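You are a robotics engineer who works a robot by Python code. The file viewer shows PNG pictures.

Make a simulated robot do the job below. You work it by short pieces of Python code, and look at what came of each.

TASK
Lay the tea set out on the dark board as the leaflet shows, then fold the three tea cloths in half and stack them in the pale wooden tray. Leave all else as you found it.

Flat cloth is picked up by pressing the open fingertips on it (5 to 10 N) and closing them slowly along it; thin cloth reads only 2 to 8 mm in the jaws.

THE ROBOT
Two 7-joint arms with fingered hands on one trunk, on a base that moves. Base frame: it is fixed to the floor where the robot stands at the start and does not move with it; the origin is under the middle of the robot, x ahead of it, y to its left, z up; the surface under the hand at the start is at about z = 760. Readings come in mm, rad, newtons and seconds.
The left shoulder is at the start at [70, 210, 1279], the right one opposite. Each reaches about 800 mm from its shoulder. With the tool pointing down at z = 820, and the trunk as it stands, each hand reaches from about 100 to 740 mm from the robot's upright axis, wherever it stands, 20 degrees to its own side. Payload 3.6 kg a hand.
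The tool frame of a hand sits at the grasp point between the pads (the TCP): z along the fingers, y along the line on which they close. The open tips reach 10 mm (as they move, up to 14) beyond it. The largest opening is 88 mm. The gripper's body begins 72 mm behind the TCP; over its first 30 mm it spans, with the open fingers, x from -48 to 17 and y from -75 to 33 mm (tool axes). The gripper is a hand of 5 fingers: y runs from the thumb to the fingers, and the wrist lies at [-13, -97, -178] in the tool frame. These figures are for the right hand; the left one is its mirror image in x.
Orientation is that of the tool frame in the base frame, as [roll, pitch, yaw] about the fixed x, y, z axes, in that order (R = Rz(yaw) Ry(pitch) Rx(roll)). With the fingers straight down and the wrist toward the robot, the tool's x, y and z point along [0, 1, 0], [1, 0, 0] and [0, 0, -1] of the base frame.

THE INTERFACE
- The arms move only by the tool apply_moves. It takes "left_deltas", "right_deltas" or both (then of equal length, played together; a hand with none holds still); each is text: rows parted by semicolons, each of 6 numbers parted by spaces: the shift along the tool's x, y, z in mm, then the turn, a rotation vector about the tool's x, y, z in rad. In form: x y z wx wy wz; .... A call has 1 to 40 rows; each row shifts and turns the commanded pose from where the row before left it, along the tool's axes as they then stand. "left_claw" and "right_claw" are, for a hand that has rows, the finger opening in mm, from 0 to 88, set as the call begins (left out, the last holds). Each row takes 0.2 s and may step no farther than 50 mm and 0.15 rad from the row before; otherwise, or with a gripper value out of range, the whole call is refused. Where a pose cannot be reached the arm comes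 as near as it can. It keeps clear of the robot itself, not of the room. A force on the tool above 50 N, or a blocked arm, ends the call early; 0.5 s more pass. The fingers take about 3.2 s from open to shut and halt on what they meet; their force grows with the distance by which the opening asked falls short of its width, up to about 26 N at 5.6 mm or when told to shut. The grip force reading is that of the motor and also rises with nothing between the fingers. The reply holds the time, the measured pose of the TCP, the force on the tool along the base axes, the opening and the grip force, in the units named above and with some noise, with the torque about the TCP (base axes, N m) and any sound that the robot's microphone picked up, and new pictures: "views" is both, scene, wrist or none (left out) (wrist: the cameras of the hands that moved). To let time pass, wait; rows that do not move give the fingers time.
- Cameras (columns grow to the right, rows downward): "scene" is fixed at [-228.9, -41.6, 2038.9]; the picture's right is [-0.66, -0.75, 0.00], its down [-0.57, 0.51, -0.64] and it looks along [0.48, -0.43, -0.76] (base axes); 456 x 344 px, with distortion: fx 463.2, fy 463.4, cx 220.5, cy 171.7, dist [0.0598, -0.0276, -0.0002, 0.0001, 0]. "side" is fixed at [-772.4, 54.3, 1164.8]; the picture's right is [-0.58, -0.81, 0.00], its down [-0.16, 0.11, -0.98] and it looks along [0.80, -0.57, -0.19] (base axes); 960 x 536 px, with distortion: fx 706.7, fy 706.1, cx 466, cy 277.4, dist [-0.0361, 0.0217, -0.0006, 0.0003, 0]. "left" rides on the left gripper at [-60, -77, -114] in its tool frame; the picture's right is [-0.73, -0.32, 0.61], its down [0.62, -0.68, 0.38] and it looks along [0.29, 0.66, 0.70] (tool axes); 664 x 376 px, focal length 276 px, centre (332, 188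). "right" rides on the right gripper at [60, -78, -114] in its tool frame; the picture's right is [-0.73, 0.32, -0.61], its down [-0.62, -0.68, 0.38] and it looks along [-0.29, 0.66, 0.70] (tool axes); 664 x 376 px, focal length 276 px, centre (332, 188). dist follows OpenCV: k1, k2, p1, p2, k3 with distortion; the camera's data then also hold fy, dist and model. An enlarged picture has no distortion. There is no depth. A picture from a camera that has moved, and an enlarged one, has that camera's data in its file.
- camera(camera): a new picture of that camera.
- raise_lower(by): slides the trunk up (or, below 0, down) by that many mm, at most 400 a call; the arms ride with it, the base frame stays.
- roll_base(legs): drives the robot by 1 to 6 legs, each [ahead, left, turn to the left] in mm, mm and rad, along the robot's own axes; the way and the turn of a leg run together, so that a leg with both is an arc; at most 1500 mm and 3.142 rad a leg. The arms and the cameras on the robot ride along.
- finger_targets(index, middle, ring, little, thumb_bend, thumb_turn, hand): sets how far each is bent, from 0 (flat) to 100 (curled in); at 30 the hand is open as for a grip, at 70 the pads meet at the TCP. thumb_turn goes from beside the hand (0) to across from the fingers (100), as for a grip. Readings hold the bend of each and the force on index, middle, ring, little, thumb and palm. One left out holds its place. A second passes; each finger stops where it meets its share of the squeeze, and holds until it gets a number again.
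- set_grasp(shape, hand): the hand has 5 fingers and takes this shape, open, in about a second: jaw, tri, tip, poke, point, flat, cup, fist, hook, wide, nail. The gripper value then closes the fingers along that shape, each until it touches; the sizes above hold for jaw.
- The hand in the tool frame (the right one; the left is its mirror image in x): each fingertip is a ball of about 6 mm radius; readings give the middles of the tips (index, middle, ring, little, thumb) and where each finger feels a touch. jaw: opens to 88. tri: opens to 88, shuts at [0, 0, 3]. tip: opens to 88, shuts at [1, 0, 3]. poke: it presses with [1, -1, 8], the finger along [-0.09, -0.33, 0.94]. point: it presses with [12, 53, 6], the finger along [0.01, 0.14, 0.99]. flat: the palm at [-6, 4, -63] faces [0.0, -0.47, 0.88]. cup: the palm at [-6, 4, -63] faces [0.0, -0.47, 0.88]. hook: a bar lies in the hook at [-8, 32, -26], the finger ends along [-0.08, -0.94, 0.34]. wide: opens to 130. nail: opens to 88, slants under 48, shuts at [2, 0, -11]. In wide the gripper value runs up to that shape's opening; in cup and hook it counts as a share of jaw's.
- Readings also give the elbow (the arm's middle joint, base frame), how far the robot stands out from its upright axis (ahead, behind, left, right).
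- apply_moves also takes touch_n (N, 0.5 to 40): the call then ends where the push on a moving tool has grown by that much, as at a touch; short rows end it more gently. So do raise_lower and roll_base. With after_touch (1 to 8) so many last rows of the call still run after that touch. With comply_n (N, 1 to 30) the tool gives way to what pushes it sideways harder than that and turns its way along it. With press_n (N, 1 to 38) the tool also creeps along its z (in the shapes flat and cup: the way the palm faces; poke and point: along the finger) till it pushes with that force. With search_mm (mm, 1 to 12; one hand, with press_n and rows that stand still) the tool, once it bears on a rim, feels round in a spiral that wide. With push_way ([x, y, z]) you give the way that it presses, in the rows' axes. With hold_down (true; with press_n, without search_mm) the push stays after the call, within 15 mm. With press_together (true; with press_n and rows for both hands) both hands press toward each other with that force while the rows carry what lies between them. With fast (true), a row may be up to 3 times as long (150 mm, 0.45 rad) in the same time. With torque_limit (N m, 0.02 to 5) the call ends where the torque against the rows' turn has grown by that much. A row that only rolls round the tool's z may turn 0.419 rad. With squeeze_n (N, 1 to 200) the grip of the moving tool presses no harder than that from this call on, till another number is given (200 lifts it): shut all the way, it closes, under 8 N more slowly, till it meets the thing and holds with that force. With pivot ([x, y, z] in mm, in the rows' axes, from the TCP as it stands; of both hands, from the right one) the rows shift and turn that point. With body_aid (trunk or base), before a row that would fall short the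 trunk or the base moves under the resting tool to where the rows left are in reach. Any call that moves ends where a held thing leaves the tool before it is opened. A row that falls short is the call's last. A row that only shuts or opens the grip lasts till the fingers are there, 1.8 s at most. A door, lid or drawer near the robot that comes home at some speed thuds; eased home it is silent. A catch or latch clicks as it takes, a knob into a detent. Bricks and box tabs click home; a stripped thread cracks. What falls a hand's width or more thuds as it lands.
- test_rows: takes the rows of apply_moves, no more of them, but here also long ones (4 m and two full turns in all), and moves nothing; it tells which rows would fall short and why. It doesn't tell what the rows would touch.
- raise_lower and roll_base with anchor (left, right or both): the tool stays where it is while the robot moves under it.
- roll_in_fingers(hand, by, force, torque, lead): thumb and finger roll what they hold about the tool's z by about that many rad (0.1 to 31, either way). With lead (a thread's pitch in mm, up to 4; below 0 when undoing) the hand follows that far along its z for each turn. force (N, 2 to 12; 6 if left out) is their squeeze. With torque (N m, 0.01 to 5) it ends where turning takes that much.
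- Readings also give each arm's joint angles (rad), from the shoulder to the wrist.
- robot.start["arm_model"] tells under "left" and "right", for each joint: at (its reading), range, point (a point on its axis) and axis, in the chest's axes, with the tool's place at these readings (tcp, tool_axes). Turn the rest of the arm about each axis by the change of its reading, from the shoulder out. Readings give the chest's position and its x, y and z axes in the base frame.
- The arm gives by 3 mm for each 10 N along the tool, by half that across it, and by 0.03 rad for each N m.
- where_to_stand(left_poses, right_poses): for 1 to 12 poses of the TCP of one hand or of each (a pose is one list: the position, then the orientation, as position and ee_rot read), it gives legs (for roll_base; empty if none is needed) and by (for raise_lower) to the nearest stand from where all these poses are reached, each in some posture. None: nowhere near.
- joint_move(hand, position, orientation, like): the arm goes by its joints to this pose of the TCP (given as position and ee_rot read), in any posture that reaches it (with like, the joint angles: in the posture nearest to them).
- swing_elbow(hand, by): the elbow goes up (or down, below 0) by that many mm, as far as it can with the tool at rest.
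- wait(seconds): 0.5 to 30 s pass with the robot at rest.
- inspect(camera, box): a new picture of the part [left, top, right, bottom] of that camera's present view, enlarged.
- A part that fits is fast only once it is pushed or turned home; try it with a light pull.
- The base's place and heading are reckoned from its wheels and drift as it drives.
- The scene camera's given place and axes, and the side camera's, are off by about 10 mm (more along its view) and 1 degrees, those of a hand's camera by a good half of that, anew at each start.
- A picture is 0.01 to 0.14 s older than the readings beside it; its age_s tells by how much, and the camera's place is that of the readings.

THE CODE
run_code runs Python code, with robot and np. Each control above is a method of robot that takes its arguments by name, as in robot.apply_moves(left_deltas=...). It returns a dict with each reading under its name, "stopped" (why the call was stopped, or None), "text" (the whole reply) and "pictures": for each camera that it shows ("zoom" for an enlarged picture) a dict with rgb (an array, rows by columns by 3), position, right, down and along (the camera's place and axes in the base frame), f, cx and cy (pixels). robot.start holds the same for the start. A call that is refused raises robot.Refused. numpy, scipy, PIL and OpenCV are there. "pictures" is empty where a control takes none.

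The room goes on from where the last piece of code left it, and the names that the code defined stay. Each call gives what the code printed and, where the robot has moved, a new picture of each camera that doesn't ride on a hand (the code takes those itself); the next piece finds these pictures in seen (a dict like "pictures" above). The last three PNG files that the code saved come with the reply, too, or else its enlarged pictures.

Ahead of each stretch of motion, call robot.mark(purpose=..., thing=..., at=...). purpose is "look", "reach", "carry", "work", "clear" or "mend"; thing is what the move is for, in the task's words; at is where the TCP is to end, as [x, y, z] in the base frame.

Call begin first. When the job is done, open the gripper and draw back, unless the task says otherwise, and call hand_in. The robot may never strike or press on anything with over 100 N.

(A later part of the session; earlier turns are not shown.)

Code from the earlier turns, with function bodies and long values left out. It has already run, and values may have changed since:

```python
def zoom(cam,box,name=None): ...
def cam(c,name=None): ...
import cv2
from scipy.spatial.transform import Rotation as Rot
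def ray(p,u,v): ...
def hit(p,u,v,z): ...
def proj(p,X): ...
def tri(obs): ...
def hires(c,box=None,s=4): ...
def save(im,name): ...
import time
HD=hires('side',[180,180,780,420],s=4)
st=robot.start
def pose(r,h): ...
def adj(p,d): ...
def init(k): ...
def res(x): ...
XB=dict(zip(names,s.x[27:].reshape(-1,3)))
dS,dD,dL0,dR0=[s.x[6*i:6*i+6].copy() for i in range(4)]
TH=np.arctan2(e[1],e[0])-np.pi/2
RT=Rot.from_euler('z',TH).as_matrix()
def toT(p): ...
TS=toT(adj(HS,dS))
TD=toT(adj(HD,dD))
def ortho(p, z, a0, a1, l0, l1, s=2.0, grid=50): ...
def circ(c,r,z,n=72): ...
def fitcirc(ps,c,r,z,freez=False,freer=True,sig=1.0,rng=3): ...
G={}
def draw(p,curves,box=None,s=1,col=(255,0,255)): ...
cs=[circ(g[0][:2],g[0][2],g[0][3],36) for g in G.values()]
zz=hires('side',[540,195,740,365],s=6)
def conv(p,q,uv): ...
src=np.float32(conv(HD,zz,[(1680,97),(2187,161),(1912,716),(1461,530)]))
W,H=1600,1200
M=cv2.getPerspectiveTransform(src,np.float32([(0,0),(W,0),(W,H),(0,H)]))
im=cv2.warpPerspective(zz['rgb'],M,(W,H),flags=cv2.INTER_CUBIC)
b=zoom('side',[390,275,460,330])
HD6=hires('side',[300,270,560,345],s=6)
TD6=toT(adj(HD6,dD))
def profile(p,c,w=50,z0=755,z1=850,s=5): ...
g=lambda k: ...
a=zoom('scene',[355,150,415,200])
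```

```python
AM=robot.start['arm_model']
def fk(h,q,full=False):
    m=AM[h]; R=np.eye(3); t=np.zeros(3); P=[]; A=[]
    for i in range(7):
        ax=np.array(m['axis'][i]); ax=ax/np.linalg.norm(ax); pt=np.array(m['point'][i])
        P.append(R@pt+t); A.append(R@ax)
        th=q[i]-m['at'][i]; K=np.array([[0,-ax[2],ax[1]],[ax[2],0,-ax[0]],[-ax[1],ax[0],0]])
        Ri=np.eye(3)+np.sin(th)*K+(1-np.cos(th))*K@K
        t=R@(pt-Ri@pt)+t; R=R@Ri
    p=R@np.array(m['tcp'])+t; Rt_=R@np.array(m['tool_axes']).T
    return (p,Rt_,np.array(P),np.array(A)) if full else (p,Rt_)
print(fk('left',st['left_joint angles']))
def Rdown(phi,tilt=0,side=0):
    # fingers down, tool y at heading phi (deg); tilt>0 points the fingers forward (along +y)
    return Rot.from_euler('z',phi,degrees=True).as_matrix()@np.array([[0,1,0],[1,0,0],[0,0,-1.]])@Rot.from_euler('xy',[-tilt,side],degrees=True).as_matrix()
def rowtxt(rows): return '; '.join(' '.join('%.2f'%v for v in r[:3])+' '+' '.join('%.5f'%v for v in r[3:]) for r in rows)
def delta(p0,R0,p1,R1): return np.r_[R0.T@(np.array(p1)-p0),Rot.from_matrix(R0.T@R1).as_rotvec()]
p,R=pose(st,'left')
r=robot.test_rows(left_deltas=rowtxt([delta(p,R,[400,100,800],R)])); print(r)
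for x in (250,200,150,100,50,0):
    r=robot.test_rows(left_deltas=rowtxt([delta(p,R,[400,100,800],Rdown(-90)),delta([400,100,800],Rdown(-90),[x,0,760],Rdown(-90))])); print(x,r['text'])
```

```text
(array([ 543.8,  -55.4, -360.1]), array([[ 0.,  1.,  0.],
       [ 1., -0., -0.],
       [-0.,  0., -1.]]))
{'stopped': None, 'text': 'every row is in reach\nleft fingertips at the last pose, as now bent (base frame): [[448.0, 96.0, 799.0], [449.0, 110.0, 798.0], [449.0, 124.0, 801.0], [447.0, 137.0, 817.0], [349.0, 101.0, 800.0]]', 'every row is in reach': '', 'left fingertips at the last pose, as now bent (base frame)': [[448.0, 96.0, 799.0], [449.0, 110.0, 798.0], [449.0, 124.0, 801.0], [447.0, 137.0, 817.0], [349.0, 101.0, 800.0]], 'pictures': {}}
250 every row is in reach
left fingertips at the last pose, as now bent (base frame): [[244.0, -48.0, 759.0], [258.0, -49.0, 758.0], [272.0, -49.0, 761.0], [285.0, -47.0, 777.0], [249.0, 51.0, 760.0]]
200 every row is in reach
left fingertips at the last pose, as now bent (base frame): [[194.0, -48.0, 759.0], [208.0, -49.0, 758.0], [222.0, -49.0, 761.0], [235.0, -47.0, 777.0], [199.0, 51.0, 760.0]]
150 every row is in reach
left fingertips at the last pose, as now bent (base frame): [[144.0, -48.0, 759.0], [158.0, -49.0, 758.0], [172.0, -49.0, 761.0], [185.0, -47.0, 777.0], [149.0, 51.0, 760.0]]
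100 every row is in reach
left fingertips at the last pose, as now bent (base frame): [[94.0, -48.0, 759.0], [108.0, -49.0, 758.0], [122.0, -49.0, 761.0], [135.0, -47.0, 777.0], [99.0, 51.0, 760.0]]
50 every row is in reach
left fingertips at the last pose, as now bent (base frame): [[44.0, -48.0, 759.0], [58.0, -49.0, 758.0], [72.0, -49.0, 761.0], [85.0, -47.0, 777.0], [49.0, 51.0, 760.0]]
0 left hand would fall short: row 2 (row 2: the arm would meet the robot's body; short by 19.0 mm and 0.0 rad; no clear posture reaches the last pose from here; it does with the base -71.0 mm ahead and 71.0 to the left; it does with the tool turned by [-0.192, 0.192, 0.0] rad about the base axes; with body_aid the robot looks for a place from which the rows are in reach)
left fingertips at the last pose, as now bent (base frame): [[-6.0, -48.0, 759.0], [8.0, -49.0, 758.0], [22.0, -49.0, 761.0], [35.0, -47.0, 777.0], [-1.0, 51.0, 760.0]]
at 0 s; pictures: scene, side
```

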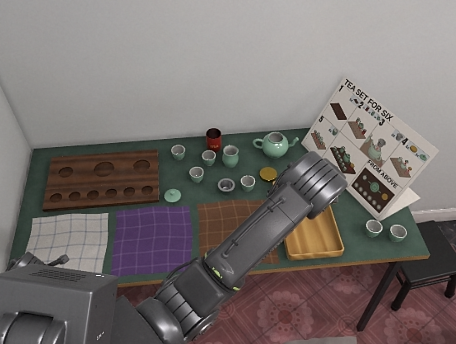

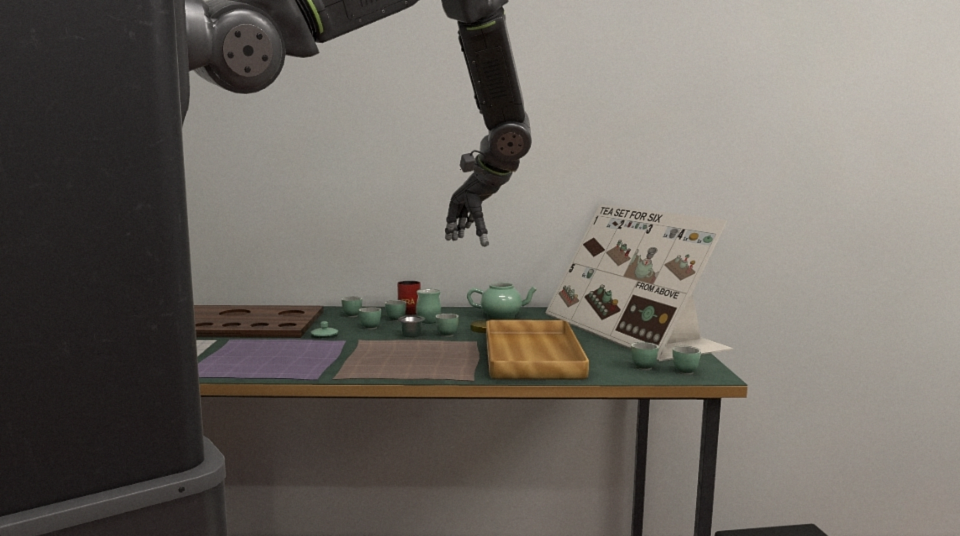

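```python
p,R=pose(st,'left')
def t2(seq,h='left',r0=None):
    p0,R0=pose(r0 or st,h); rows=[]
    for pp,RR in seq: rows.append(delta(p0,R0,pp,RR)); p0,R0=np.array(pp,float),RR
    return robot.test_rows(**{h+'_deltas':rowtxt(rows)})['text'].split('\n')[0]
for x,y in ((100,150),(200,200),(50,200)):
    for z in (600,520):
        print(x,y,z,t2([([300,200,800],Rdown(0,-37)),([x,y,z],Rdown(0,-37))])[:200])
for z in (900,1000,1050,1100,1150):
    print(z,t2([([400,100,900],Rdown(-90)),([350,0,z],Rdown(-130,50)),([0,0,z],Rdown(-130,50))])[:200])
```

```text
100 150 600 every row is in reach
100 150 520 every row is in reach
200 200 600 every row is in reach
200 200 520 every row is in reach
50 200 600 every row is in reach
50 200 520 every row is in reach
900 every row is in reach
1000 every row is in reach
1050 left hand would fall short: row 3 (row 3: the arm would meet the robot's body; short by 139.0 mm and 0.0 rad; the last pose is in reach with the trunk moved by 50.0 mm; with body_aid the robot looks f
1100 left hand would fall short: row 3 (row 3: the arm would meet the robot's body; short by 167.0 mm and 0.0 rad; the last pose is in reach with the trunk moved by 100.0 mm; with body_aid the robot looks 
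1150 left hand would fall short: row 3 (row 3: the arm would meet the robot's body; short by 167.0 mm and 0.0 rad; the last pose is in reach with the trunk moved by -400.0 mm; with body_aid the robot looks
at 0 s; pictures: scene, side
```

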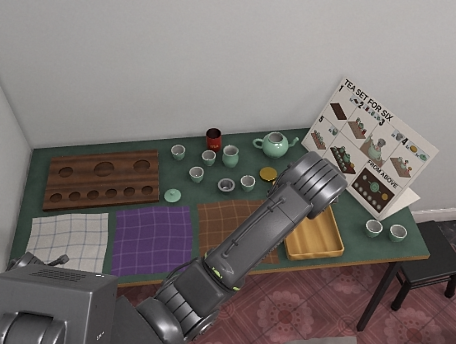

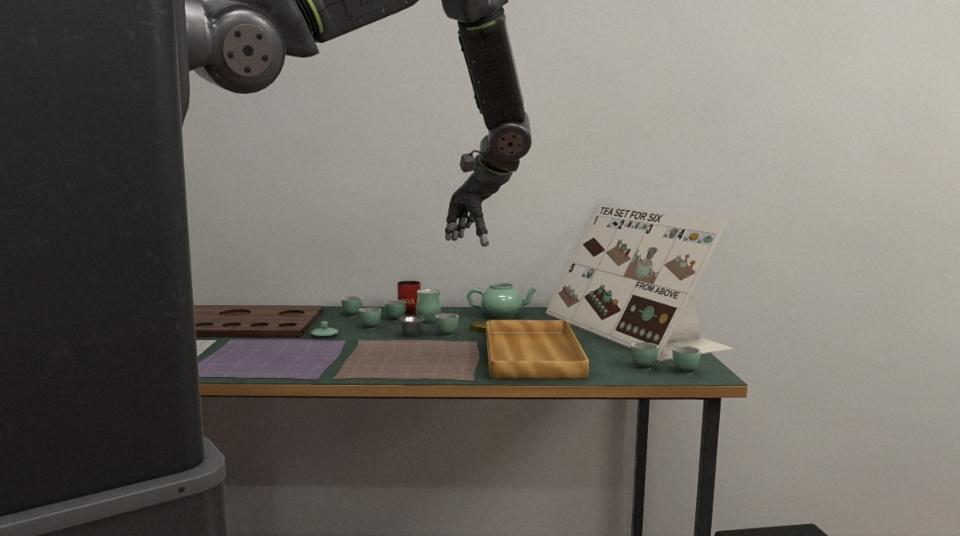

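```python
LO={h:np.array(AM[h]['range'])[:,0] for h in AM}; HI={h:np.array(AM[h]['range'])[:,1] for h in AM}
def ik(h,p,R,q0,it=60,ns=0.15):
    q=np.array(q0,float); mid=(LO[h]+HI[h])/2; half=(HI[h]-LO[h])/2
    for k in range(it):
        pp,RR,P,A=fk(h,q,True)
        e=np.r_[(p-pp)/300,Rot.from_matrix(R@RR.T).as_rotvec()]
        J=np.vstack([np.cross(A,pp-P).T/300,A.T])
        Ji=J.T@np.linalg.inv(J@J.T+1e-3*np.eye(6))
        u=(q-mid)/half; g=-u**5*2-0.1*u
        dq=Ji@e+(np.eye(7)-Ji@J)@g*(ns if k<it-8 else 0)
        dq*=min(1,.3/max(1e-9,np.abs(dq).max())); q=np.clip(q+dq,LO[h],HI[h])
    pp,RR,P,A=fk(h,q,True)
    err=np.linalg.norm(p-pp)+300*np.linalg.norm(Rot.from_matrix(R@RR.T).as_rotvec())
    return q,err,P
def evalseq(h,stand,seq,q0,verbose=False):
    a,l,hd,zc=stand; Rb=Rot.from_euler('z',hd,degrees=True).as_matrix(); o=np.array([a,l,zc]); q=q0; worst=9; out=[]
    for name,pos,phi in seq:
        q,err,P=ik(h,Rb.T@(np.array(pos,float)-o),Rb.T@Rdown(phi),q,it=30)
        m=np.minimum(q-LO[h],HI[h]-q); m[3]-=0.3; mm=m.min() if err<2 else -err/100
        worst=min(worst,mm)
        if verbose: print(name,phi,'err %.1f'%err,np.round(q,2).tolist(),'elbow',Rb@P[3]+o,'m %.2f'%mm)
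    return worst
qL=np.array(st['left_joint angles']); qR=np.array(st['right_joint angles'])
seqL=[('pitch',(960,-307,815),-45),('m',(960,0,900),0),('Hp',(967,286,825),45),('caddy',(1049,-254,820),-15),('Hc',(967,17,830),-15),('pot',(1000,-478,792),-63),('pot',(1000,-478,900),-63),('m',(900,-200,920),20),('m',(920,0,920),80),('Ht',(967,151,900),117),('Ht',(967,151,800),117)]
t=time.time(); out=[]
for a in (400,440):
  for l in (-300,-220,-140):
    for hd in (-30,-15,0):
      for zc in (1279,1180):
        out.append((round(evalseq('left',(a,l,hd,zc),seqL,qL),2),a,l,hd,zc))
out.sort(reverse=True); print(out[:14],time.time()-t)
evalseq('left',out[0][1:],seqL,qL,True)
```

```text
[(np.float64(-0.24), 440, -300, 0, 1180), (np.float64(-0.46), 400, -300, 0, 1180), (np.float64(-0.61), 400, -140, -30, 1279), (np.float64(-0.61), 400, -300, -15, 1279), (np.float64(-0.67), 440, -220, -15, 1279), (np.float64(-0.72), 400, -300, -30, 1279), (np.float64(-0.85), 400, -300, -15, 1180), (np.float64(-0.98), 440, -220, 0, 1180), (np.float64(-0.98), 400, -140, -15, 1180), (np.float64(-0.99), 400, -220, -15, 1279), (np.float64(-1.12), 400, -140, -15, 1279), (np.float64(-1.2), 440, -220, -15, 1180), (np.float64(-1.2), 440, -300, -15, 1279), (np.float64(-1.2), 440, -300, -30, 1279)] 5.141445875167847
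pitch -45 err 0.0 [1.0, 0.45, -1.4, 1.6, 0.8, -0.9, 0.44] elbow [ 752.7   20.8 1027.3] m 0.51
m 0 err 0.0 [0.98, 1.19, -1.2, 1.95, 0.81, -1.03, 0.9] elbow [ 630.2  187.  1110.2] m 0.26
Hp 45 err 0.0 [0.8, 1.2, -1.07, 1.21, 0.82, -0.85, 1.05] elbow [ 614.2  189.4 1095.1] m 0.56
caddy -15 err 0.0 [1.03, 0.38, -1.32, 1.35, 0.62, -1.01, 0.82] elbow [ 764.9   -0.3 1034.1] m 0.40
Hc -15 err 0.0 [0.82, 1.15, -1.17, 1.74, 0.96, -0.73, 0.45] elbow [ 625.1  182.  1085.9] m 0.48
pot -63 err 0.0 [1.05, -0.24, -1.3, 0.62, 1.17, -0.76, -0.35] elbow [ 763.9 -188.  1041.6] m 0.16
pot -63 err 0.0 [1.24, -0.11, -1.37, 0.96, 1.22, -0.93, -0.08] elbow [ 795.6 -149.1 1089.2] m 0.29
m 20 err 0.0 [1.85, 0.47, -2.17, 2.15, 0.93, -1.37, 2.18] elbow [ 784.8   31.6 1243.9] m 0.05
m 80 err 3.4 [2.05, 0.66, -2.49, 1.92, 1.35, -1.41, 2.58] elbow [ 743.3   87.3 1275. ] m -0.03
Ht 117 err 23.6 [1.86, 0.7, -2.51, 1.22, 1.64, -1.41, 2.46] elbow [ 750.4   97.  1226.6] m -0.24
Ht 117 err 13.3 [1.46, 0.69, -2.17, 1.01, 1.41, -1.41, 2.46] elbow [ 755.5   90.8 1136.1] m -0.13
at 0 s; pictures: none, as the robot has not moved
```

```python
def arm_geo(h):
    m=AM[h]; S=np.array(m['point'][1]); E=np.array(m['point'][3]); W=np.array(m['point'][5]); return S,np.linalg.norm(E-S),np.linalg.norm(W-E)
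def wrist_tool(h):
    p,R,P,A=fk(h,AM[h]['at'],True); return R.T@(P[5]-p), R.T@A[6]
print(arm_geo('left'),wrist_tool('left'),wrist_tool('right'))
def swivel(h,p,R,q0,n=24,step=.25):
    # walk the self-motion both ways, give all postures
    q,err,P=ik(h,p,R,q0,it=30)
    return q,err
def ikfree(h,p,R,q0,it=25):
    q=np.array(q0,float)
    for k in range(it):
        pp,RR,P,A=fk(h,q,True)
        e=np.r_[(p-pp)/300,Rot.from_matrix(R@RR.T).as_rotvec()]
        if np.abs(e).max()<1e-3: return q,True,P
        J=np.vstack([np.cross(A,pp-P).T/300,A.T])
        dq=J.T@np.linalg.solve(J@J.T+1e-4*np.eye(6),e); q=q+dq*min(1,.5/np.abs(dq).max())
    return q,False,P
def geo_margin(h,stand,pos,R):
    # rough: best wrist bend over the elbow circle (elbow not inside), and stretch
    a,l,hd,zc=stand; Rb=Rot.from_euler('z',hd,degrees=True).as_matrix(); o=np.array([a,l,zc])
    S,l1,l2=GE[h]; w,ax=WT[h]; W=Rb.T@(np.array(pos)+R@w-o); hx=-Rb.T@R@ax
    d=np.linalg.norm(W-S)
    if d>585: return -(d-585)/200,d
    u=(W-S)/d; x=(l1*l1-l2*l2+d*d)/(2*d); r=np.sqrt(l1*l1-x*x)
    dn=np.array([0,0,-1.]); dn-=u*(dn@u); dn/=np.linalg.norm(dn); out=np.cross(u,dn)*(1 if h=='left' else -1)
    t=np.radians(np.arange(0,170,10)); E=S+u*x+r*(np.cos(t)[:,None]*dn+np.sin(t)[:,None]*out)
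    f=(W-E)/l2; ang=np.arccos(np.clip(f@hx,-1,1)); up=(E-S)/l1
    j2=np.arcsin(up[:,1]*(1 if h=='left' else -1))
    m=np.minimum(1.41-ang,j2+.4); return m.max(),d
GE={h:arm_geo(h) for h in AM}; WT={h:wrist_tool(h) for h in AM}
for h,f0 in (('left',-63),('left',-90),('left',-115),('right',-117),('right',-90),('right',-60),('right',-32)):
    out=[]
    for a in (400,440):
      for l in range(-400,61,40):
        for hd in range(-45,46,15):
          for zc in (1200,1279,1340,1400):
            s_=(a,l,hd,zc); m=min(geo_margin(h,s_,p_,Rdown(f))[0] for p_,f in (((1000,-478,792),f0),((1000,-478,880),f0),((967,151,800),f0+180),((967,151,860),f0+180)))
            out.append((round(float(m),2),s_))
    out.sort(reverse=True); print(h,f0,out[:4])
```

```text
(array([ 67.7, 213. ,  -0.2]), np.float64(308.10550141144836), np.float64(292.7454013302344)) (array([  12.6,  -96.9, -177.9]), array([ 0. , -0.6, -0.8])) (array([ -12.7,  -96.8, -177.9]), array([-0. ,  0.6,  0.8]))
left -63 [(0.53, (440, -320, -45, 1340)), (0.52, (440, -280, -45, 1340)), (0.51, (440, -240, -45, 1340)), (0.51, (440, -360, -45, 1279))]
left -90 [(0.82, (440, -400, -45, 1279)), (0.81, (440, -360, -45, 1340)), (0.78, (440, -360, -45, 1279)), (0.78, (440, -400, -45, 1200))]
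left -115 [(0.75, (440, -320, -45, 1200)), (0.74, (440, -280, -45, 1200)), (0.74, (440, -360, -45, 1279)), (0.74, (440, -360, -45, 1200))]
right -117 [(-0.11, (440, -320, 45, 1200)), (-0.16, (440, -120, 0, 1200)), (-0.17, (400, -160, 15, 1200)), (-0.18, (440, -200, 15, 1200))]
right -90 [(-0.17, (440, 40, -15, 1200)), (-0.17, (440, -160, 15, 1200)), (-0.17, (400, -200, 30, 1200)), (-0.18, (440, -240, 30, 1200))]
right -60 [(-0.18, (440, -240, 45, 1200)), (-0.26, (440, -160, 30, 1200)), (-0.26, (440, -200, 30, 1200)), (-0.26, (400, -240, 45, 1200))]
right -32 [(-0.35, (400, 40, 45, 1400)), (-0.49, (440, -200, 30, 1200)), (-0.49, (440, -280, 45, 1200)), (-0.5, (440, -240, 45, 1200))]
at 0 s; pictures: none, as the robot has not moved
```

```python
WT['right']=(WT['right'][0],-WT['right'][1])
for h,f0 in (('left',-63),('right',-117),('right',-90),('right',-60),('right',-32)):
  for hds in ((-45,),(-30,),(-15,),(0,),(15,),(30,),(45,)):
    out=[]
    for a in (400,440):
      for l in range(-400,61,40):
        for hd in hds:
          for zc in (1200,1279,1340,1400):
            s_=(a,l,hd,zc); m=min(geo_margin(h,s_,p_,Rdown(f))[0] for p_,f in (((1000,-478,792),f0),((1000,-478,880),f0),((967,151,800),f0+180),((967,151,860),f0+180)))
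            out.append((round(float(m),2),s_))
    out.sort(reverse=True)
    if out[0][0]>0: print(h,f0,out[:3])
```

```text
left -63 [(0.53, (440, -320, -45, 1340)), (0.52, (440, -280, -45, 1340)), (0.51, (440, -240, -45, 1340))]
left -63 [(0.48, (440, -320, -30, 1340)), (0.47, (440, -280, -30, 1340)), (0.46, (440, -360, -30, 1279))]
left -63 [(0.38, (440, -320, -15, 1279)), (0.38, (440, -360, -15, 1279)), (0.34, (440, -360, -15, 1200))]
left -63 [(0.22, (440, -360, 0, 1200)), (0.13, (440, -320, 0, 1200)), (-0.04, (440, -400, 0, 1200))]
right -117 [(0.28, (440, -80, 15, 1279)), (0.25, (440, 40, 15, 1200)), (0.25, (440, 0, 15, 1200))]
right -117 [(0.39, (440, 0, 30, 1279)), (0.38, (440, -40, 30, 1279)), (0.38, (440, -80, 30, 1279))]
right -117 [(0.46, (440, -80, 45, 1340)), (0.45, (440, 0, 45, 1279)), (0.45, (440, -120, 45, 1340))]
right -90 [(0.33, (440, 40, 0, 1200)), (0.17, (440, 0, 0, 1200)), (-0.09, (440, -40, 0, 1200))]
right -90 [(0.63, (440, 40, 15, 1279)), (0.58, (440, 40, 15, 1200)), (0.55, (440, 0, 15, 1200))]
right -90 [(0.69, (440, 40, 30, 1279)), (0.69, (440, 0, 30, 1340)), (0.66, (440, 0, 30, 1279))]
right -90 [(0.76, (440, 40, 45, 1279)), (0.75, (440, 0, 45, 1340)), (0.72, (440, 40, 45, 1200))]
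right -60 [(0.48, (440, 40, 15, 1200)), (0.4, (440, 0, 15, 1200)), (-0.05, (400, 40, 15, 1200))]
right -60 [(0.68, (440, 40, 30, 1200)), (0.66, (440, 0, 30, 1200)), (0.65, (440, 40, 30, 1279))]
right -60 [(0.79, (440, 40, 45, 1279)), (0.79, (440, 0, 45, 1200)), (0.78, (440, 40, 45, 1200))]
right -32 [(0.29, (440, 40, 30, 1200)), (0.24, (440, 0, 30, 1200)), (0.08, (400, 40, 30, 1200))]
right -32 [(0.43, (440, 40, 45, 1279)), (0.43, (440, 40, 45, 1200)), (0.41, (440, 0, 45, 1200))]
at 0 s; pictures: none, as the robot has not moved
```

```python
def vtest(stand,seq,h='left',dz=0):
    a,l,hd=stand; Rb=Rot.from_euler('z',hd,degrees=True).as_matrix(); s2=[]
    for pos,phi in seq:
        RR=Rdown(phi) if np.isscalar(phi) else phi
        s2.append((Rb.T@(np.array(pos,float)-[a,l,dz]),Rb.T@RR))
    return t2(s2,h)[:330]
sA=[((960,-307,900),-45),((960,-307,815),-45),((960,-307,920),-45),((930,0,920),0),((967,286,880),45),((967,286,825),45),((967,286,900),45),((1049,-254,900),-15),((1049,-254,820),-15),((1049,-254,900),-15),((967,17,900),-15),((967,17,830),-15),((967,17,900),-15),((1000,-478,900),-63),((1000,-478,792),-63),((1000,-478,890),-63),((930,-300,900),-10),((920,-130,900),45),((935,20,900),90),((967,151,890),117),((967,151,800),117)]
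for s_ in [(440,-320,-22),(440,-320,-28),(440,-300,-35),(420,-320,-30),(450,-330,-25)]:
    print(s_,vtest(s_,sA))
    print('   ',evalseq('left',s_+(1279,),[('',p,f) for p,f in sA],qL))
evalseq('left',(440,-320,-28,1279),[('',p,f) for p,f in sA],qL,True)
```

```text
(440, -320, -22) every row is in reach
    -1.090957618849503
(440, -320, -28) left hand would fall short: row 18, 19, 20 (row 18: joint 3, 6 at its end (1 is at the shoulder); short by 12.0 mm and 0.07 rad; another posture of the arm reaches the last pose; with body_aid the robot looks for a place from which the rows are in reach)
    -1.0165157321959786
(440, -300, -35) left hand would fall short: row 12, 18, 19, 20 (row 12: joint 3 at its end (1 is at the shoulder); short by 7.0 mm and 0.0 rad; another posture of the arm reaches the last pose; with body_aid the robot looks for a place from which the rows are in reach)
    -2.5111892525118207
(420, -320, -30) left hand would fall short: row 19, 20 (row 19: joint 3, 6 at its end (1 is at the shoulder); short by 99.0 mm and 0.524 rad; another posture of the arm reaches the last pose; with body_aid the robot looks for a place from which the rows are in reach)
    -0.7815994723289239
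(450, -330, -25) left hand would fall short: row 19, 20 (row 19: joint 3, 6 at its end (1 is at the shoulder); short by 150.0 mm and 0.803 rad; another posture of the arm reaches the last pose; with body_aid the robot looks for a place from which the rows are in reach)
    -1.072142996310785
 -45 err 0.0 [0.68, 1.18, -1.22, 2.02, 0.59, -0.77, 0.81] elbow [ 813.2   32.6 1174.7] m 0.19
 -45 err 0.0 [0.47, 1.03, -1.14, 1.79, 0.44, -0.64, 0.79] elbow [ 798.8   12.3 1122.8] m 0.43
 -45 err 0.0 [0.58, 1.19, -1.05, 2.06, 0.65, -0.84, 0.74] elbow [ 806.4   37.8 1171.1] m 0.15
 0 err 0.0 [0.55, 1.9, -1.53, 2.12, 0.0, -0.5, 1.98] elbow [ 708.   118.1 1340.6] m 0.10
 45 err 0.0 [0.3, 1.68, -1.56, 1.15, 0.76, -0.12, 1.96] elbow [ 743.5  108.8 1282.6] m 0.81
 45 err 0.0 [-0.1, 1.49, -1.16, 0.95, 0.72, -0.09, 1.98] elbow [ 748.2  101.2 1226.5] m 0.61
 45 err 0.0 [0.21, 1.74, -1.47, 1.2, 0.82, -0.12, 1.92] elbow [ 742.   108.6 1301.6] m 0.82
 -15 err 0.0 [0.68, 1.14, -1.12, 1.81, 0.53, -0.94, 1.15] elbow [ 818.2   23.5 1168.5] m 0.40
 -15 err 0.0 [0.51, 0.99, -1.05, 1.6, 0.38, -0.81, 1.15] elbow [ 806.7    1.1 1120.9] m 0.60
 -15 err 0.0 [0.6, 1.12, -1.01, 1.81, 0.53, -0.96, 1.11] elbow [ 812.9   23.8 1159. ] m 0.40
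 -15 err 0.0 [0.7, 1.82, -1.63, 1.85, 0.01, -0.17, 1.73] elbow [ 715.   120.  1312.9] m 0.36
 -15 err 0.0 [0.62, 1.62, -1.7, 1.67, -0.66, -0.23, 2.41] elbow [ 748.1  106.  1265.7] m 0.54
 -15 err 0.0 [0.64, 1.82, -1.59, 1.85, -0.06, -0.17, 1.81] elbow [ 717.8  118.6 1315.1] m 0.36
 -63 err 0.0 [0.81, 0.62, -1.08, 1.52, 0.86, -0.89, 0.18] elbow [ 850.9 -118.8 1106.1] m 0.52
 -63 err 0.0 [0.69, 0.48, -1.09, 1.18, 0.85, -0.65, 0.01] elbow [ 823.9 -150.3 1067.8] m 0.77
 -63 err 0.0 [0.81, 0.62, -1.1, 1.49, 0.86, -0.86, 0.19] elbow [ 850.5 -120.1 1105.1] m 0.55
 -10 err 0.0 [0.47, 1.04, -1.06, 2.18, 0.25, -1.35, 1.46] elbow [ 800.2   15.3 1128.2] m 0.03
 45 err 101.7 [0.6, 1.36, -1.3, 2.24, 0.48, -1.41, 2.34] elbow [ 788.9   68.9 1207.7] m -1.02
 90 err 43.9 [0.49, 1.56, -1.17, 1.93, 0.92, -1.41, 2.65] elbow [ 765.4   95.  1255.8] m -0.44
 117 err 0.0 [0.49, 1.52, -1.17, 1.35, 1.22, -1.39, 2.51] elbow [ 769.6   91.2 1245.9] m 0.02
 117 err 0.0 [0.5, 1.28, -1.3, 1.04, 1.19, -1.24, 2.48] elbow [ 789.2   58.8 1181.2] m 0.17
at 0 s; pictures: scene, side
```

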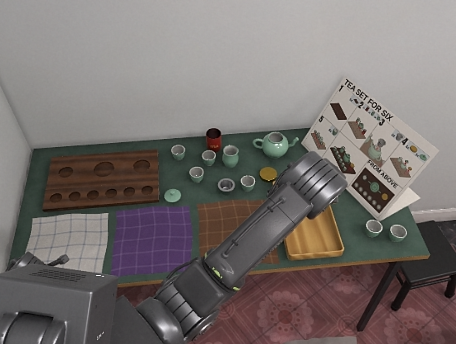

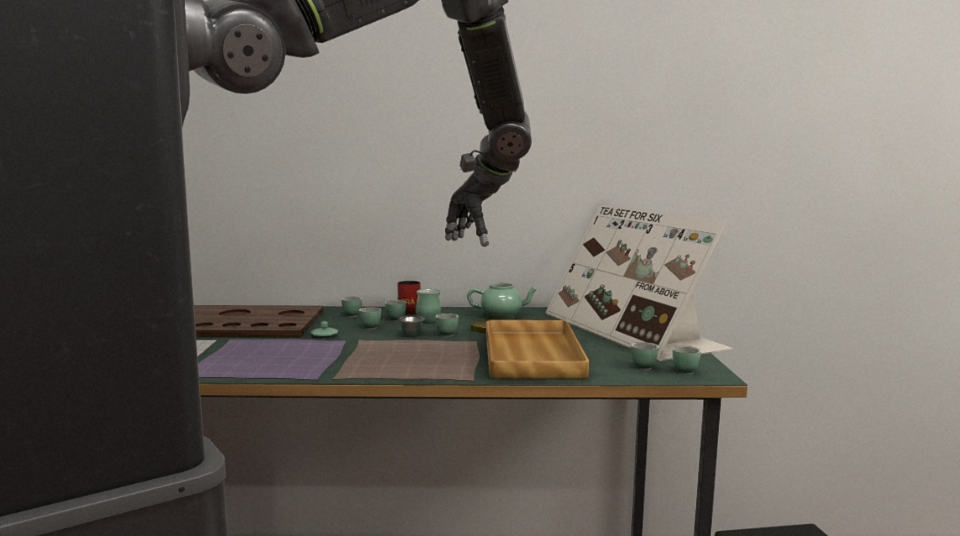

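```python
def teapath(kind,f0=-63,z=890):
    f1=f0+180
    if kind==0: mid=[((930,-300,z),f0+55),((920,-130,z),f0+108),((935,20,z),f0+153)]
    if kind==1: mid=[((975,-300,z),f0+25),((960,-130,z),f0+60),((955,20,z),f0+110),((962,110,z),f0+155)]
    if kind==2: mid=[((990,-300,z),f0+50),((985,-130,z),f0+100),((975,20,z),f0+145)]
    return [((1000,-478,792),f0),((1000,-478,z),f0)]+mid+[((967,151,z-20),f1),((967,151,800),f1)]
t=time.time()
for a in (380,410,440):
  for l in (-340,-290):
    for hd in (-20,-30):
      for dz in (0,50):
        rr=[]
        for kind in (0,1,2):
            tx=vtest((a,l,hd),[((967,17,900),-15),((1000,-478,900),-63)]+teapath(kind),dz=dz)
            rr.append('ok' if tx.startswith('every') else tx[28:75])
        print(a,l,hd,dz,rr)
print(time.time()-t)
```

```text
380 -340 -20 0 ['row 9 (row 9: the arm is stretched; short by 19', 'row 10 (row 10: the arm is stretched; short by ', 'row 9 (row 9: the arm is stretched; short by 18']
380 -340 -20 50 ['row 3, 9 (row 3: the arm is stretched; short by', 'row 3, 10 (row 3: the arm is stretched; short b', 'row 3, 9 (row 3: the arm is stretched; short by']
380 -340 -30 0 ['ok', 'ok', 'ok']
380 -340 -30 50 ['row 9 (row 9: the arm is stretched; short by 47', 'row 10 (row 10: the arm is stretched; short by ', 'row 9 (row 9: the arm is stretched; short by 47']
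380 -290 -20 0 ['row 3 (row 3: the arm is stretched; short by 12', 'row 3 (row 3: the arm is stretched; short by 12', 'row 3 (row 3: the arm is stretched; short by 12']
380 -290 -20 50 ['row 3, 4, 9 (row 3: the arm is stretched; short', 'row 3, 4, 10 (row 3: the arm is stretched; shor', 'row 3, 4, 9 (row 3: the arm is stretched; short']
380 -290 -30 0 ['ok', 'ok', 'ok']
380 -290 -30 50 ['row 3, 9 (row 3: the arm is stretched; short by', 'row 3, 10 (row 3: the arm is stretched; short b', 'row 3, 9 (row 3: the arm is stretched; short by']
410 -340 -20 0 ['ok', 'ok', 'ok']
410 -340 -20 50 ['row 9 (row 9: the arm is stretched; short by 24', 'row 10 (row 10: the arm is stretched; short by ', 'row 9 (row 9: the arm is stretched; short by 24']
410 -340 -30 0 ['ok', 'ok', 'ok']
410 -340 -30 50 ['row 9 (row 9: the arm is stretched; short by 7.', 'row 10 (row 10: the arm is stretched; short by ', 'row 9 (row 9: the arm is stretched; short by 7.']
410 -290 -20 0 ['ok', 'ok', 'ok']
410 -290 -20 50 ['row 3 (row 3: the arm is stretched; short by 21', 'row 3 (row 3: the arm is stretched; short by 21', 'row 3 (row 3: the arm is stretched; short by 21']
410 -290 -30 0 ['ok', 'ok', 'ok']
410 -290 -30 50 ['ok', 'ok', 'ok']
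440 -340 -20 0 ['ok', 'ok', 'ok']
440 -340 -20 50 ['ok', 'ok', 'ok']
440 -340 -30 0 ['row 7 (row 7: joint 3, 6 at its end (1 is at th', 'ok', 'ok']
440 -340 -30 50 ['ok', 'ok', 'ok']
440 -290 -20 0 ['ok', 'ok', 'ok']
440 -290 -20 50 ['ok', 'ok', 'ok']
440 -290 -30 0 ['row 6, 7, 8 (row 6: joint 3, 6 at its end (1 is', 'ok', 'ok']
440 -290 -30 50 ['ok', 'ok', 'ok']
80.32454752922058
at 0 s; pictures: scene, side
```

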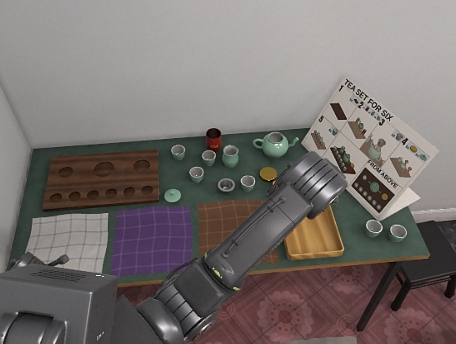

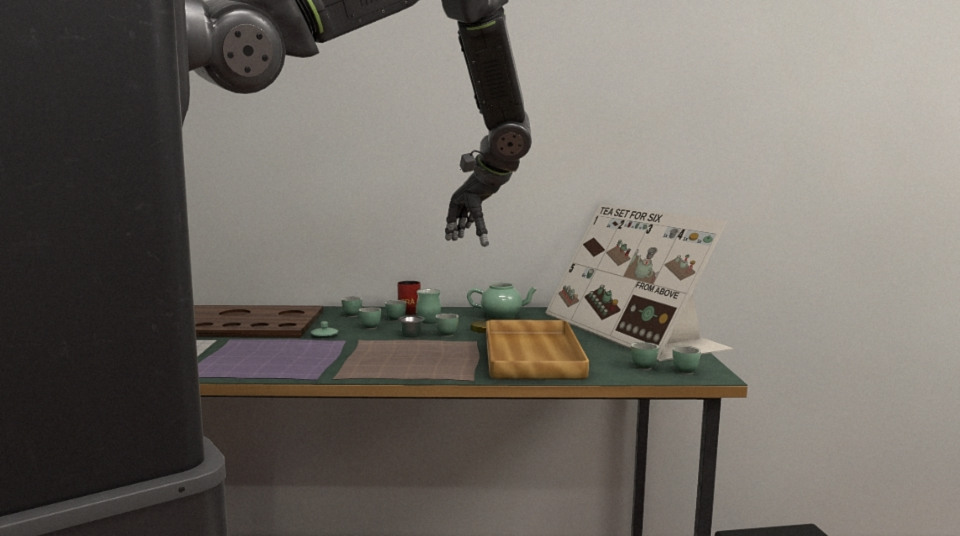

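```python
def leg_to(r,a,l,hd,off=None):
    x,y,th=r['robot x, y, heading']; tgt=RT@np.array([a,l,0.]); dth=np.radians(hd)+TH-th
    D=Rot.from_euler('z',-th).as_matrix()@(tgt-[x,y,0])
    k=1 if abs(dth)<1e-6 else (dth/2)/np.sin(dth/2)
    v=k*Rot.from_euler('z',-dth/2).as_matrix()@D
    return [float(v[0]),float(v[1]),float(dth)]
leg=leg_to(st,420,-310,-26); print(leg)
robot.mark(purpose='reach',thing='tea set (stand at the table)',at=(RT@np.array([886,-603,916.])).tolist())
r=robot.roll_base(legs=[[v/2 for v in leg]])
print(r['text'])
x,y,th=r['robot x, y, heading']; print(RT.T@np.array([x,y,0]),np.degrees(th-TH))
```

```text
[412.95025492172465, -365.89588102810086, -1.0816935911663312]
time_s: 2.7
left_position: [594.7, -553.7, 916.5]
left_ee_rot: [-3.142, -0.003, 1.037]
left_force: [-0.5, 0.6, -0.2]
left_torque: [-0.08, -0.07, -0.01]
left_grip_width: 87.6
left_gripper_force: 0.1
left_shape: jaw
left_bend: [30.0, 30.0, 30.0, 30.0, 30.0, 97.0]
left_finger forces: [0.1, 0.0, 0.1, 0.0, 0.1, 0.1]
left_fingertips: [[-5.3, 49.5, 1.5], [9.2, 50.1, 2.7], [22.9, 50.0, 0.0], [36.3, 48.3, -16.9], [0.3, -50.3, 0.8]]
left_joint angles: [0.939, 0.122, -1.328, 1.419, 0.318, -1.384, 1.253]
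left_elbow: [543.0, -201.0, 1103.0]
right_position: [10.7, -889.9, 1009.0]
right_ee_rot: [3.142, 0.0, 1.037]
right_force: [0.0, 0.5, 0.2]
right_torque: [-0.06, -0.01, -0.05]
right_grip_width: 87.6
right_gripper_force: 0.0
right_shape: jaw
right_bend: [30.0, 30.0, 30.0, 30.0, 30.0, 97.0]
right_finger forces: [0.1, 0.1, 0.0, 0.0, 0.0, 0.0]
right_fingertips: [[4.7, 48.9, 2.1], [-9.3, 50.3, 2.8], [-22.7, 49.2, -0.5], [-36.0, 47.6, -15.7], [0.2, -49.8, 1.1]]
right_joint angles: [0.208, 2.133, -1.487, 1.609, 0.674, 0.613, 1.04]
right_elbow: [-56.0, -666.0, 1415.0]
trunk travel left (down, up): [-814.0, 126.0]
robot x, y, heading: [151.2, -223.8, -0.54]
stands out: [610.0, 270.0, 280.0, 710.0]
chest position: [153.9, -228.2, 1278.6]
chest axes: [[0.8609, -0.5088, -0.0013], [0.5088, 0.8609, 0.0014], [0.0004, -0.0019, 1.0]]
[253.6 -93.1   0. ] 4.864869224576632
at 3 s; pictures: scene, side
```

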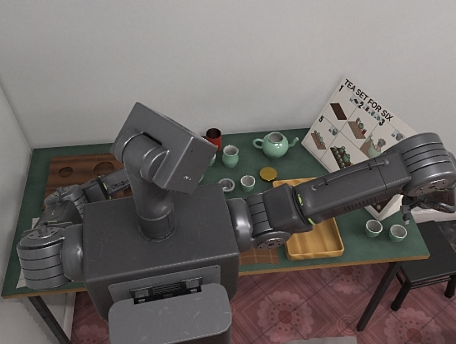

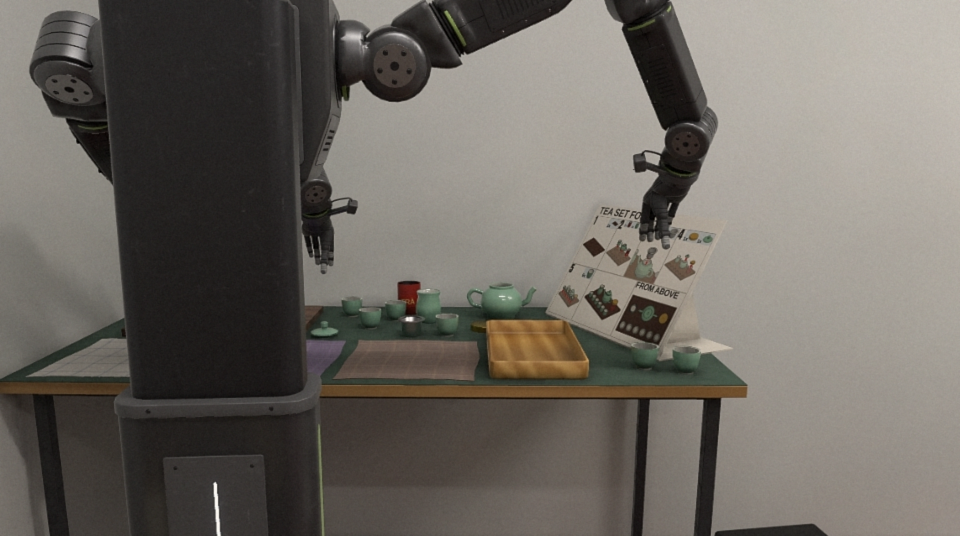

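```python
r1=r
HL1=hires('left',s=3); HR1=hires('right',s=3)
HS1=hires('scene',[225,160,360,275],s=5); TS1=toT(adj(HS1,dS))
HD1=hires('side',[280,130,740,300],s=4)
save(HL1['rgb'][:,700:],'a.png'); save(HR1['rgb'][:,:1400],'b.png'); save(cv2.resize(HS1['rgb'],None,fx=1.5,fy=1.5),'c.png')
```

```text
at 3 s; pictures: a.png, b.png, c.png
```

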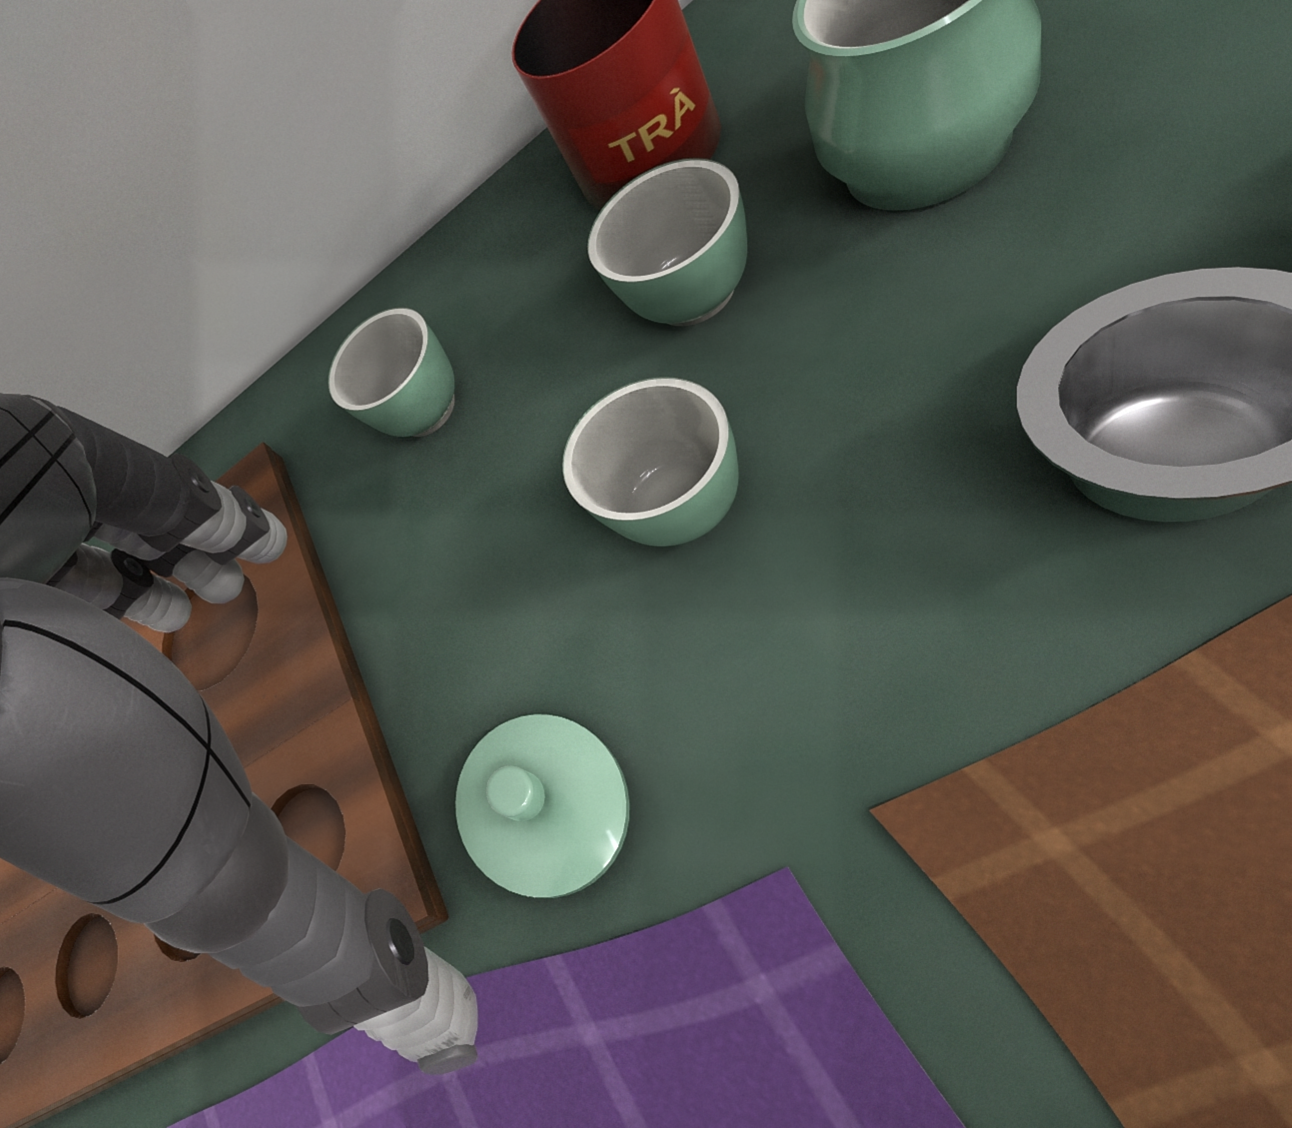

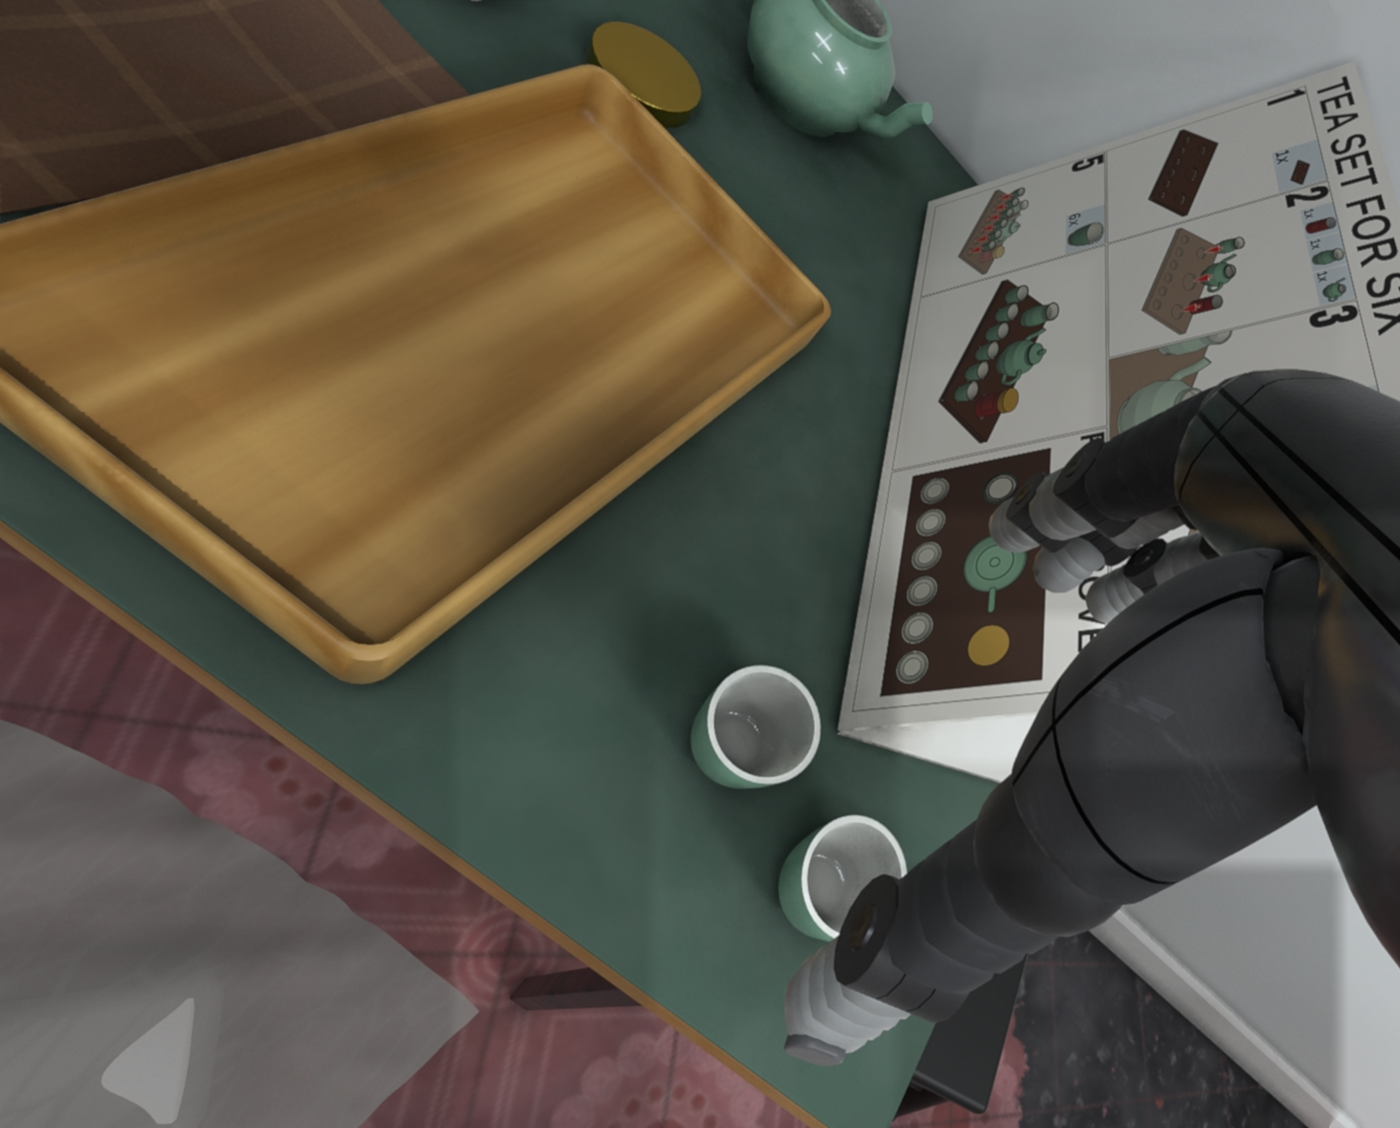

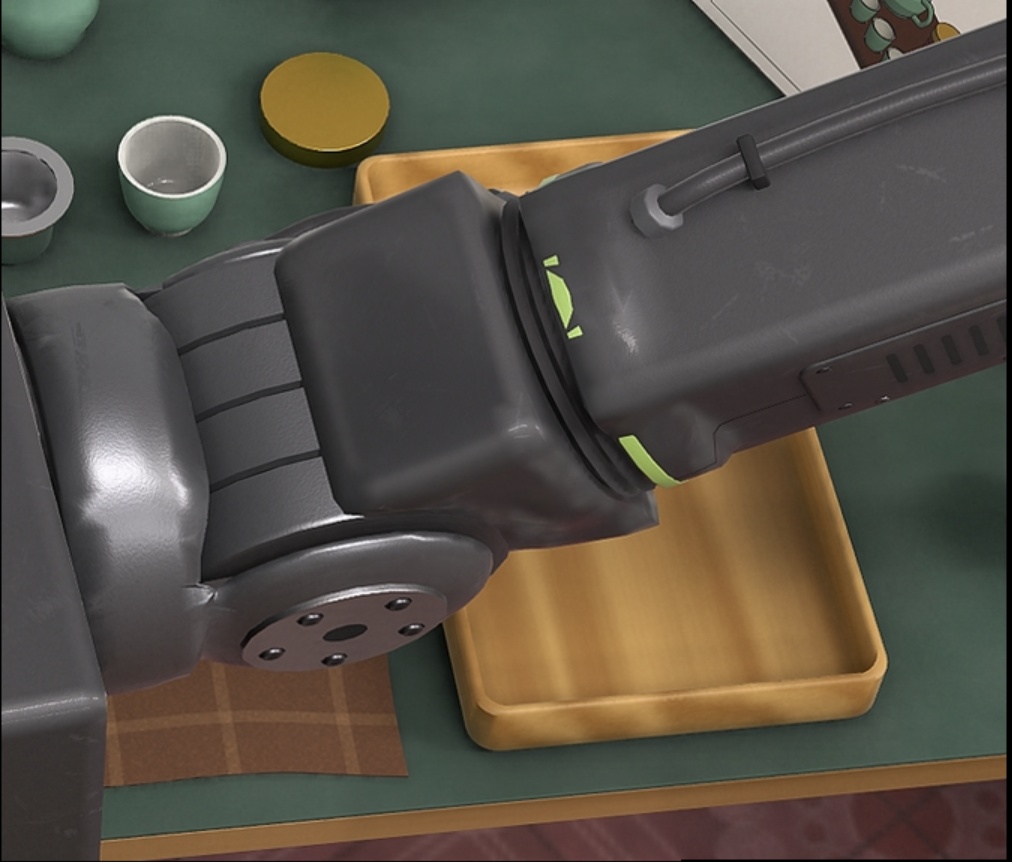

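```python
leg=leg_to(r1,420,-310,-26); print(leg)
r=robot.roll_base(legs=[leg]); r2=r
def show(r,hs=('left','right')):
    x,y,th=r['robot x, y, heading']; print('t',r['time_s'],'stopped',r['stopped'],'base',RT.T@np.array([x,y,0]),round(np.degrees(th-TH),1),'chest z',r['chest position'][2])
    for h in hs:
        p,R=pose(r,h); Rr=RT.T@R
        print(h,'T',RT.T@p,'phi %.1f'%np.degrees(np.arctan2(Rr[1,1],Rr[0,1])),'zdir',Rr[:,2].round(3).tolist(),'F',RT.T@np.array(r[h+'_force']),'w',r[h+'_grip_width'],'gf',r[h+'_gripper_force'],'ff',r[h+'_finger forces'],'elbow',RT.T@np.array(r[h+'_elbow']),'q',r[h+'_joint angles'])
    for ln in r['text'].split('\n'):
        if not ln.startswith(('left_','right_','time_s','trunk tr','robot x','stands out','chest')) or 'touch' in ln or 'mean' in ln: print('  >',ln)
show(r)
HL2=hires('left',s=3); HR2=hires('right',s=3)
save(HL2['rgb'][:,700:],'a.png'); save(HR2['rgb'][:,:1400],'b.png')
```

```text
[205.89109120962178, -184.9733038884533, -0.5386935911663313]
t 6.4 stopped stopped in leg 1: the robot was blocked (the scanner: something stands in the base's way); the commanded pose is now the measured one base [ 291.1 -119.1    0. ] 0.2 chest z 1278.6
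left T [ 840.8 -181.9  916.2] phi 0.0 zdir [-0.0, 0.005, -1.0] F [-0.8 -0.2 -0.2] w 87.6 gf 0.1 ff [0.1, 0.0, 0.0, 0.0, 0.1, 0.0] elbow [ 615.9   96.6 1103. ] q [0.939, 0.122, -1.328, 1.419, 0.318, -1.384, 1.253]
right T [ 509.3 -768.5 1008.2] phi 0.0 zdir [-0.002, 0.002, -1.0] F [0.1 0.4 0.4] w 87.6 gf 0.1 ff [0.0, 0.0, 0.0, 0.0, 0.1, 0.0] elbow [ 336.9 -609.  1415. ] q [0.208, 2.131, -1.487, 1.609, 0.672, 0.613, 1.04]
  > stops so far: 1
  > stopped in leg 1: the robot was blocked (the scanner: something stands in the base's way); the commanded pose is now the measured one
at 6 s; pictures: scene, side, a.png, b.png
```

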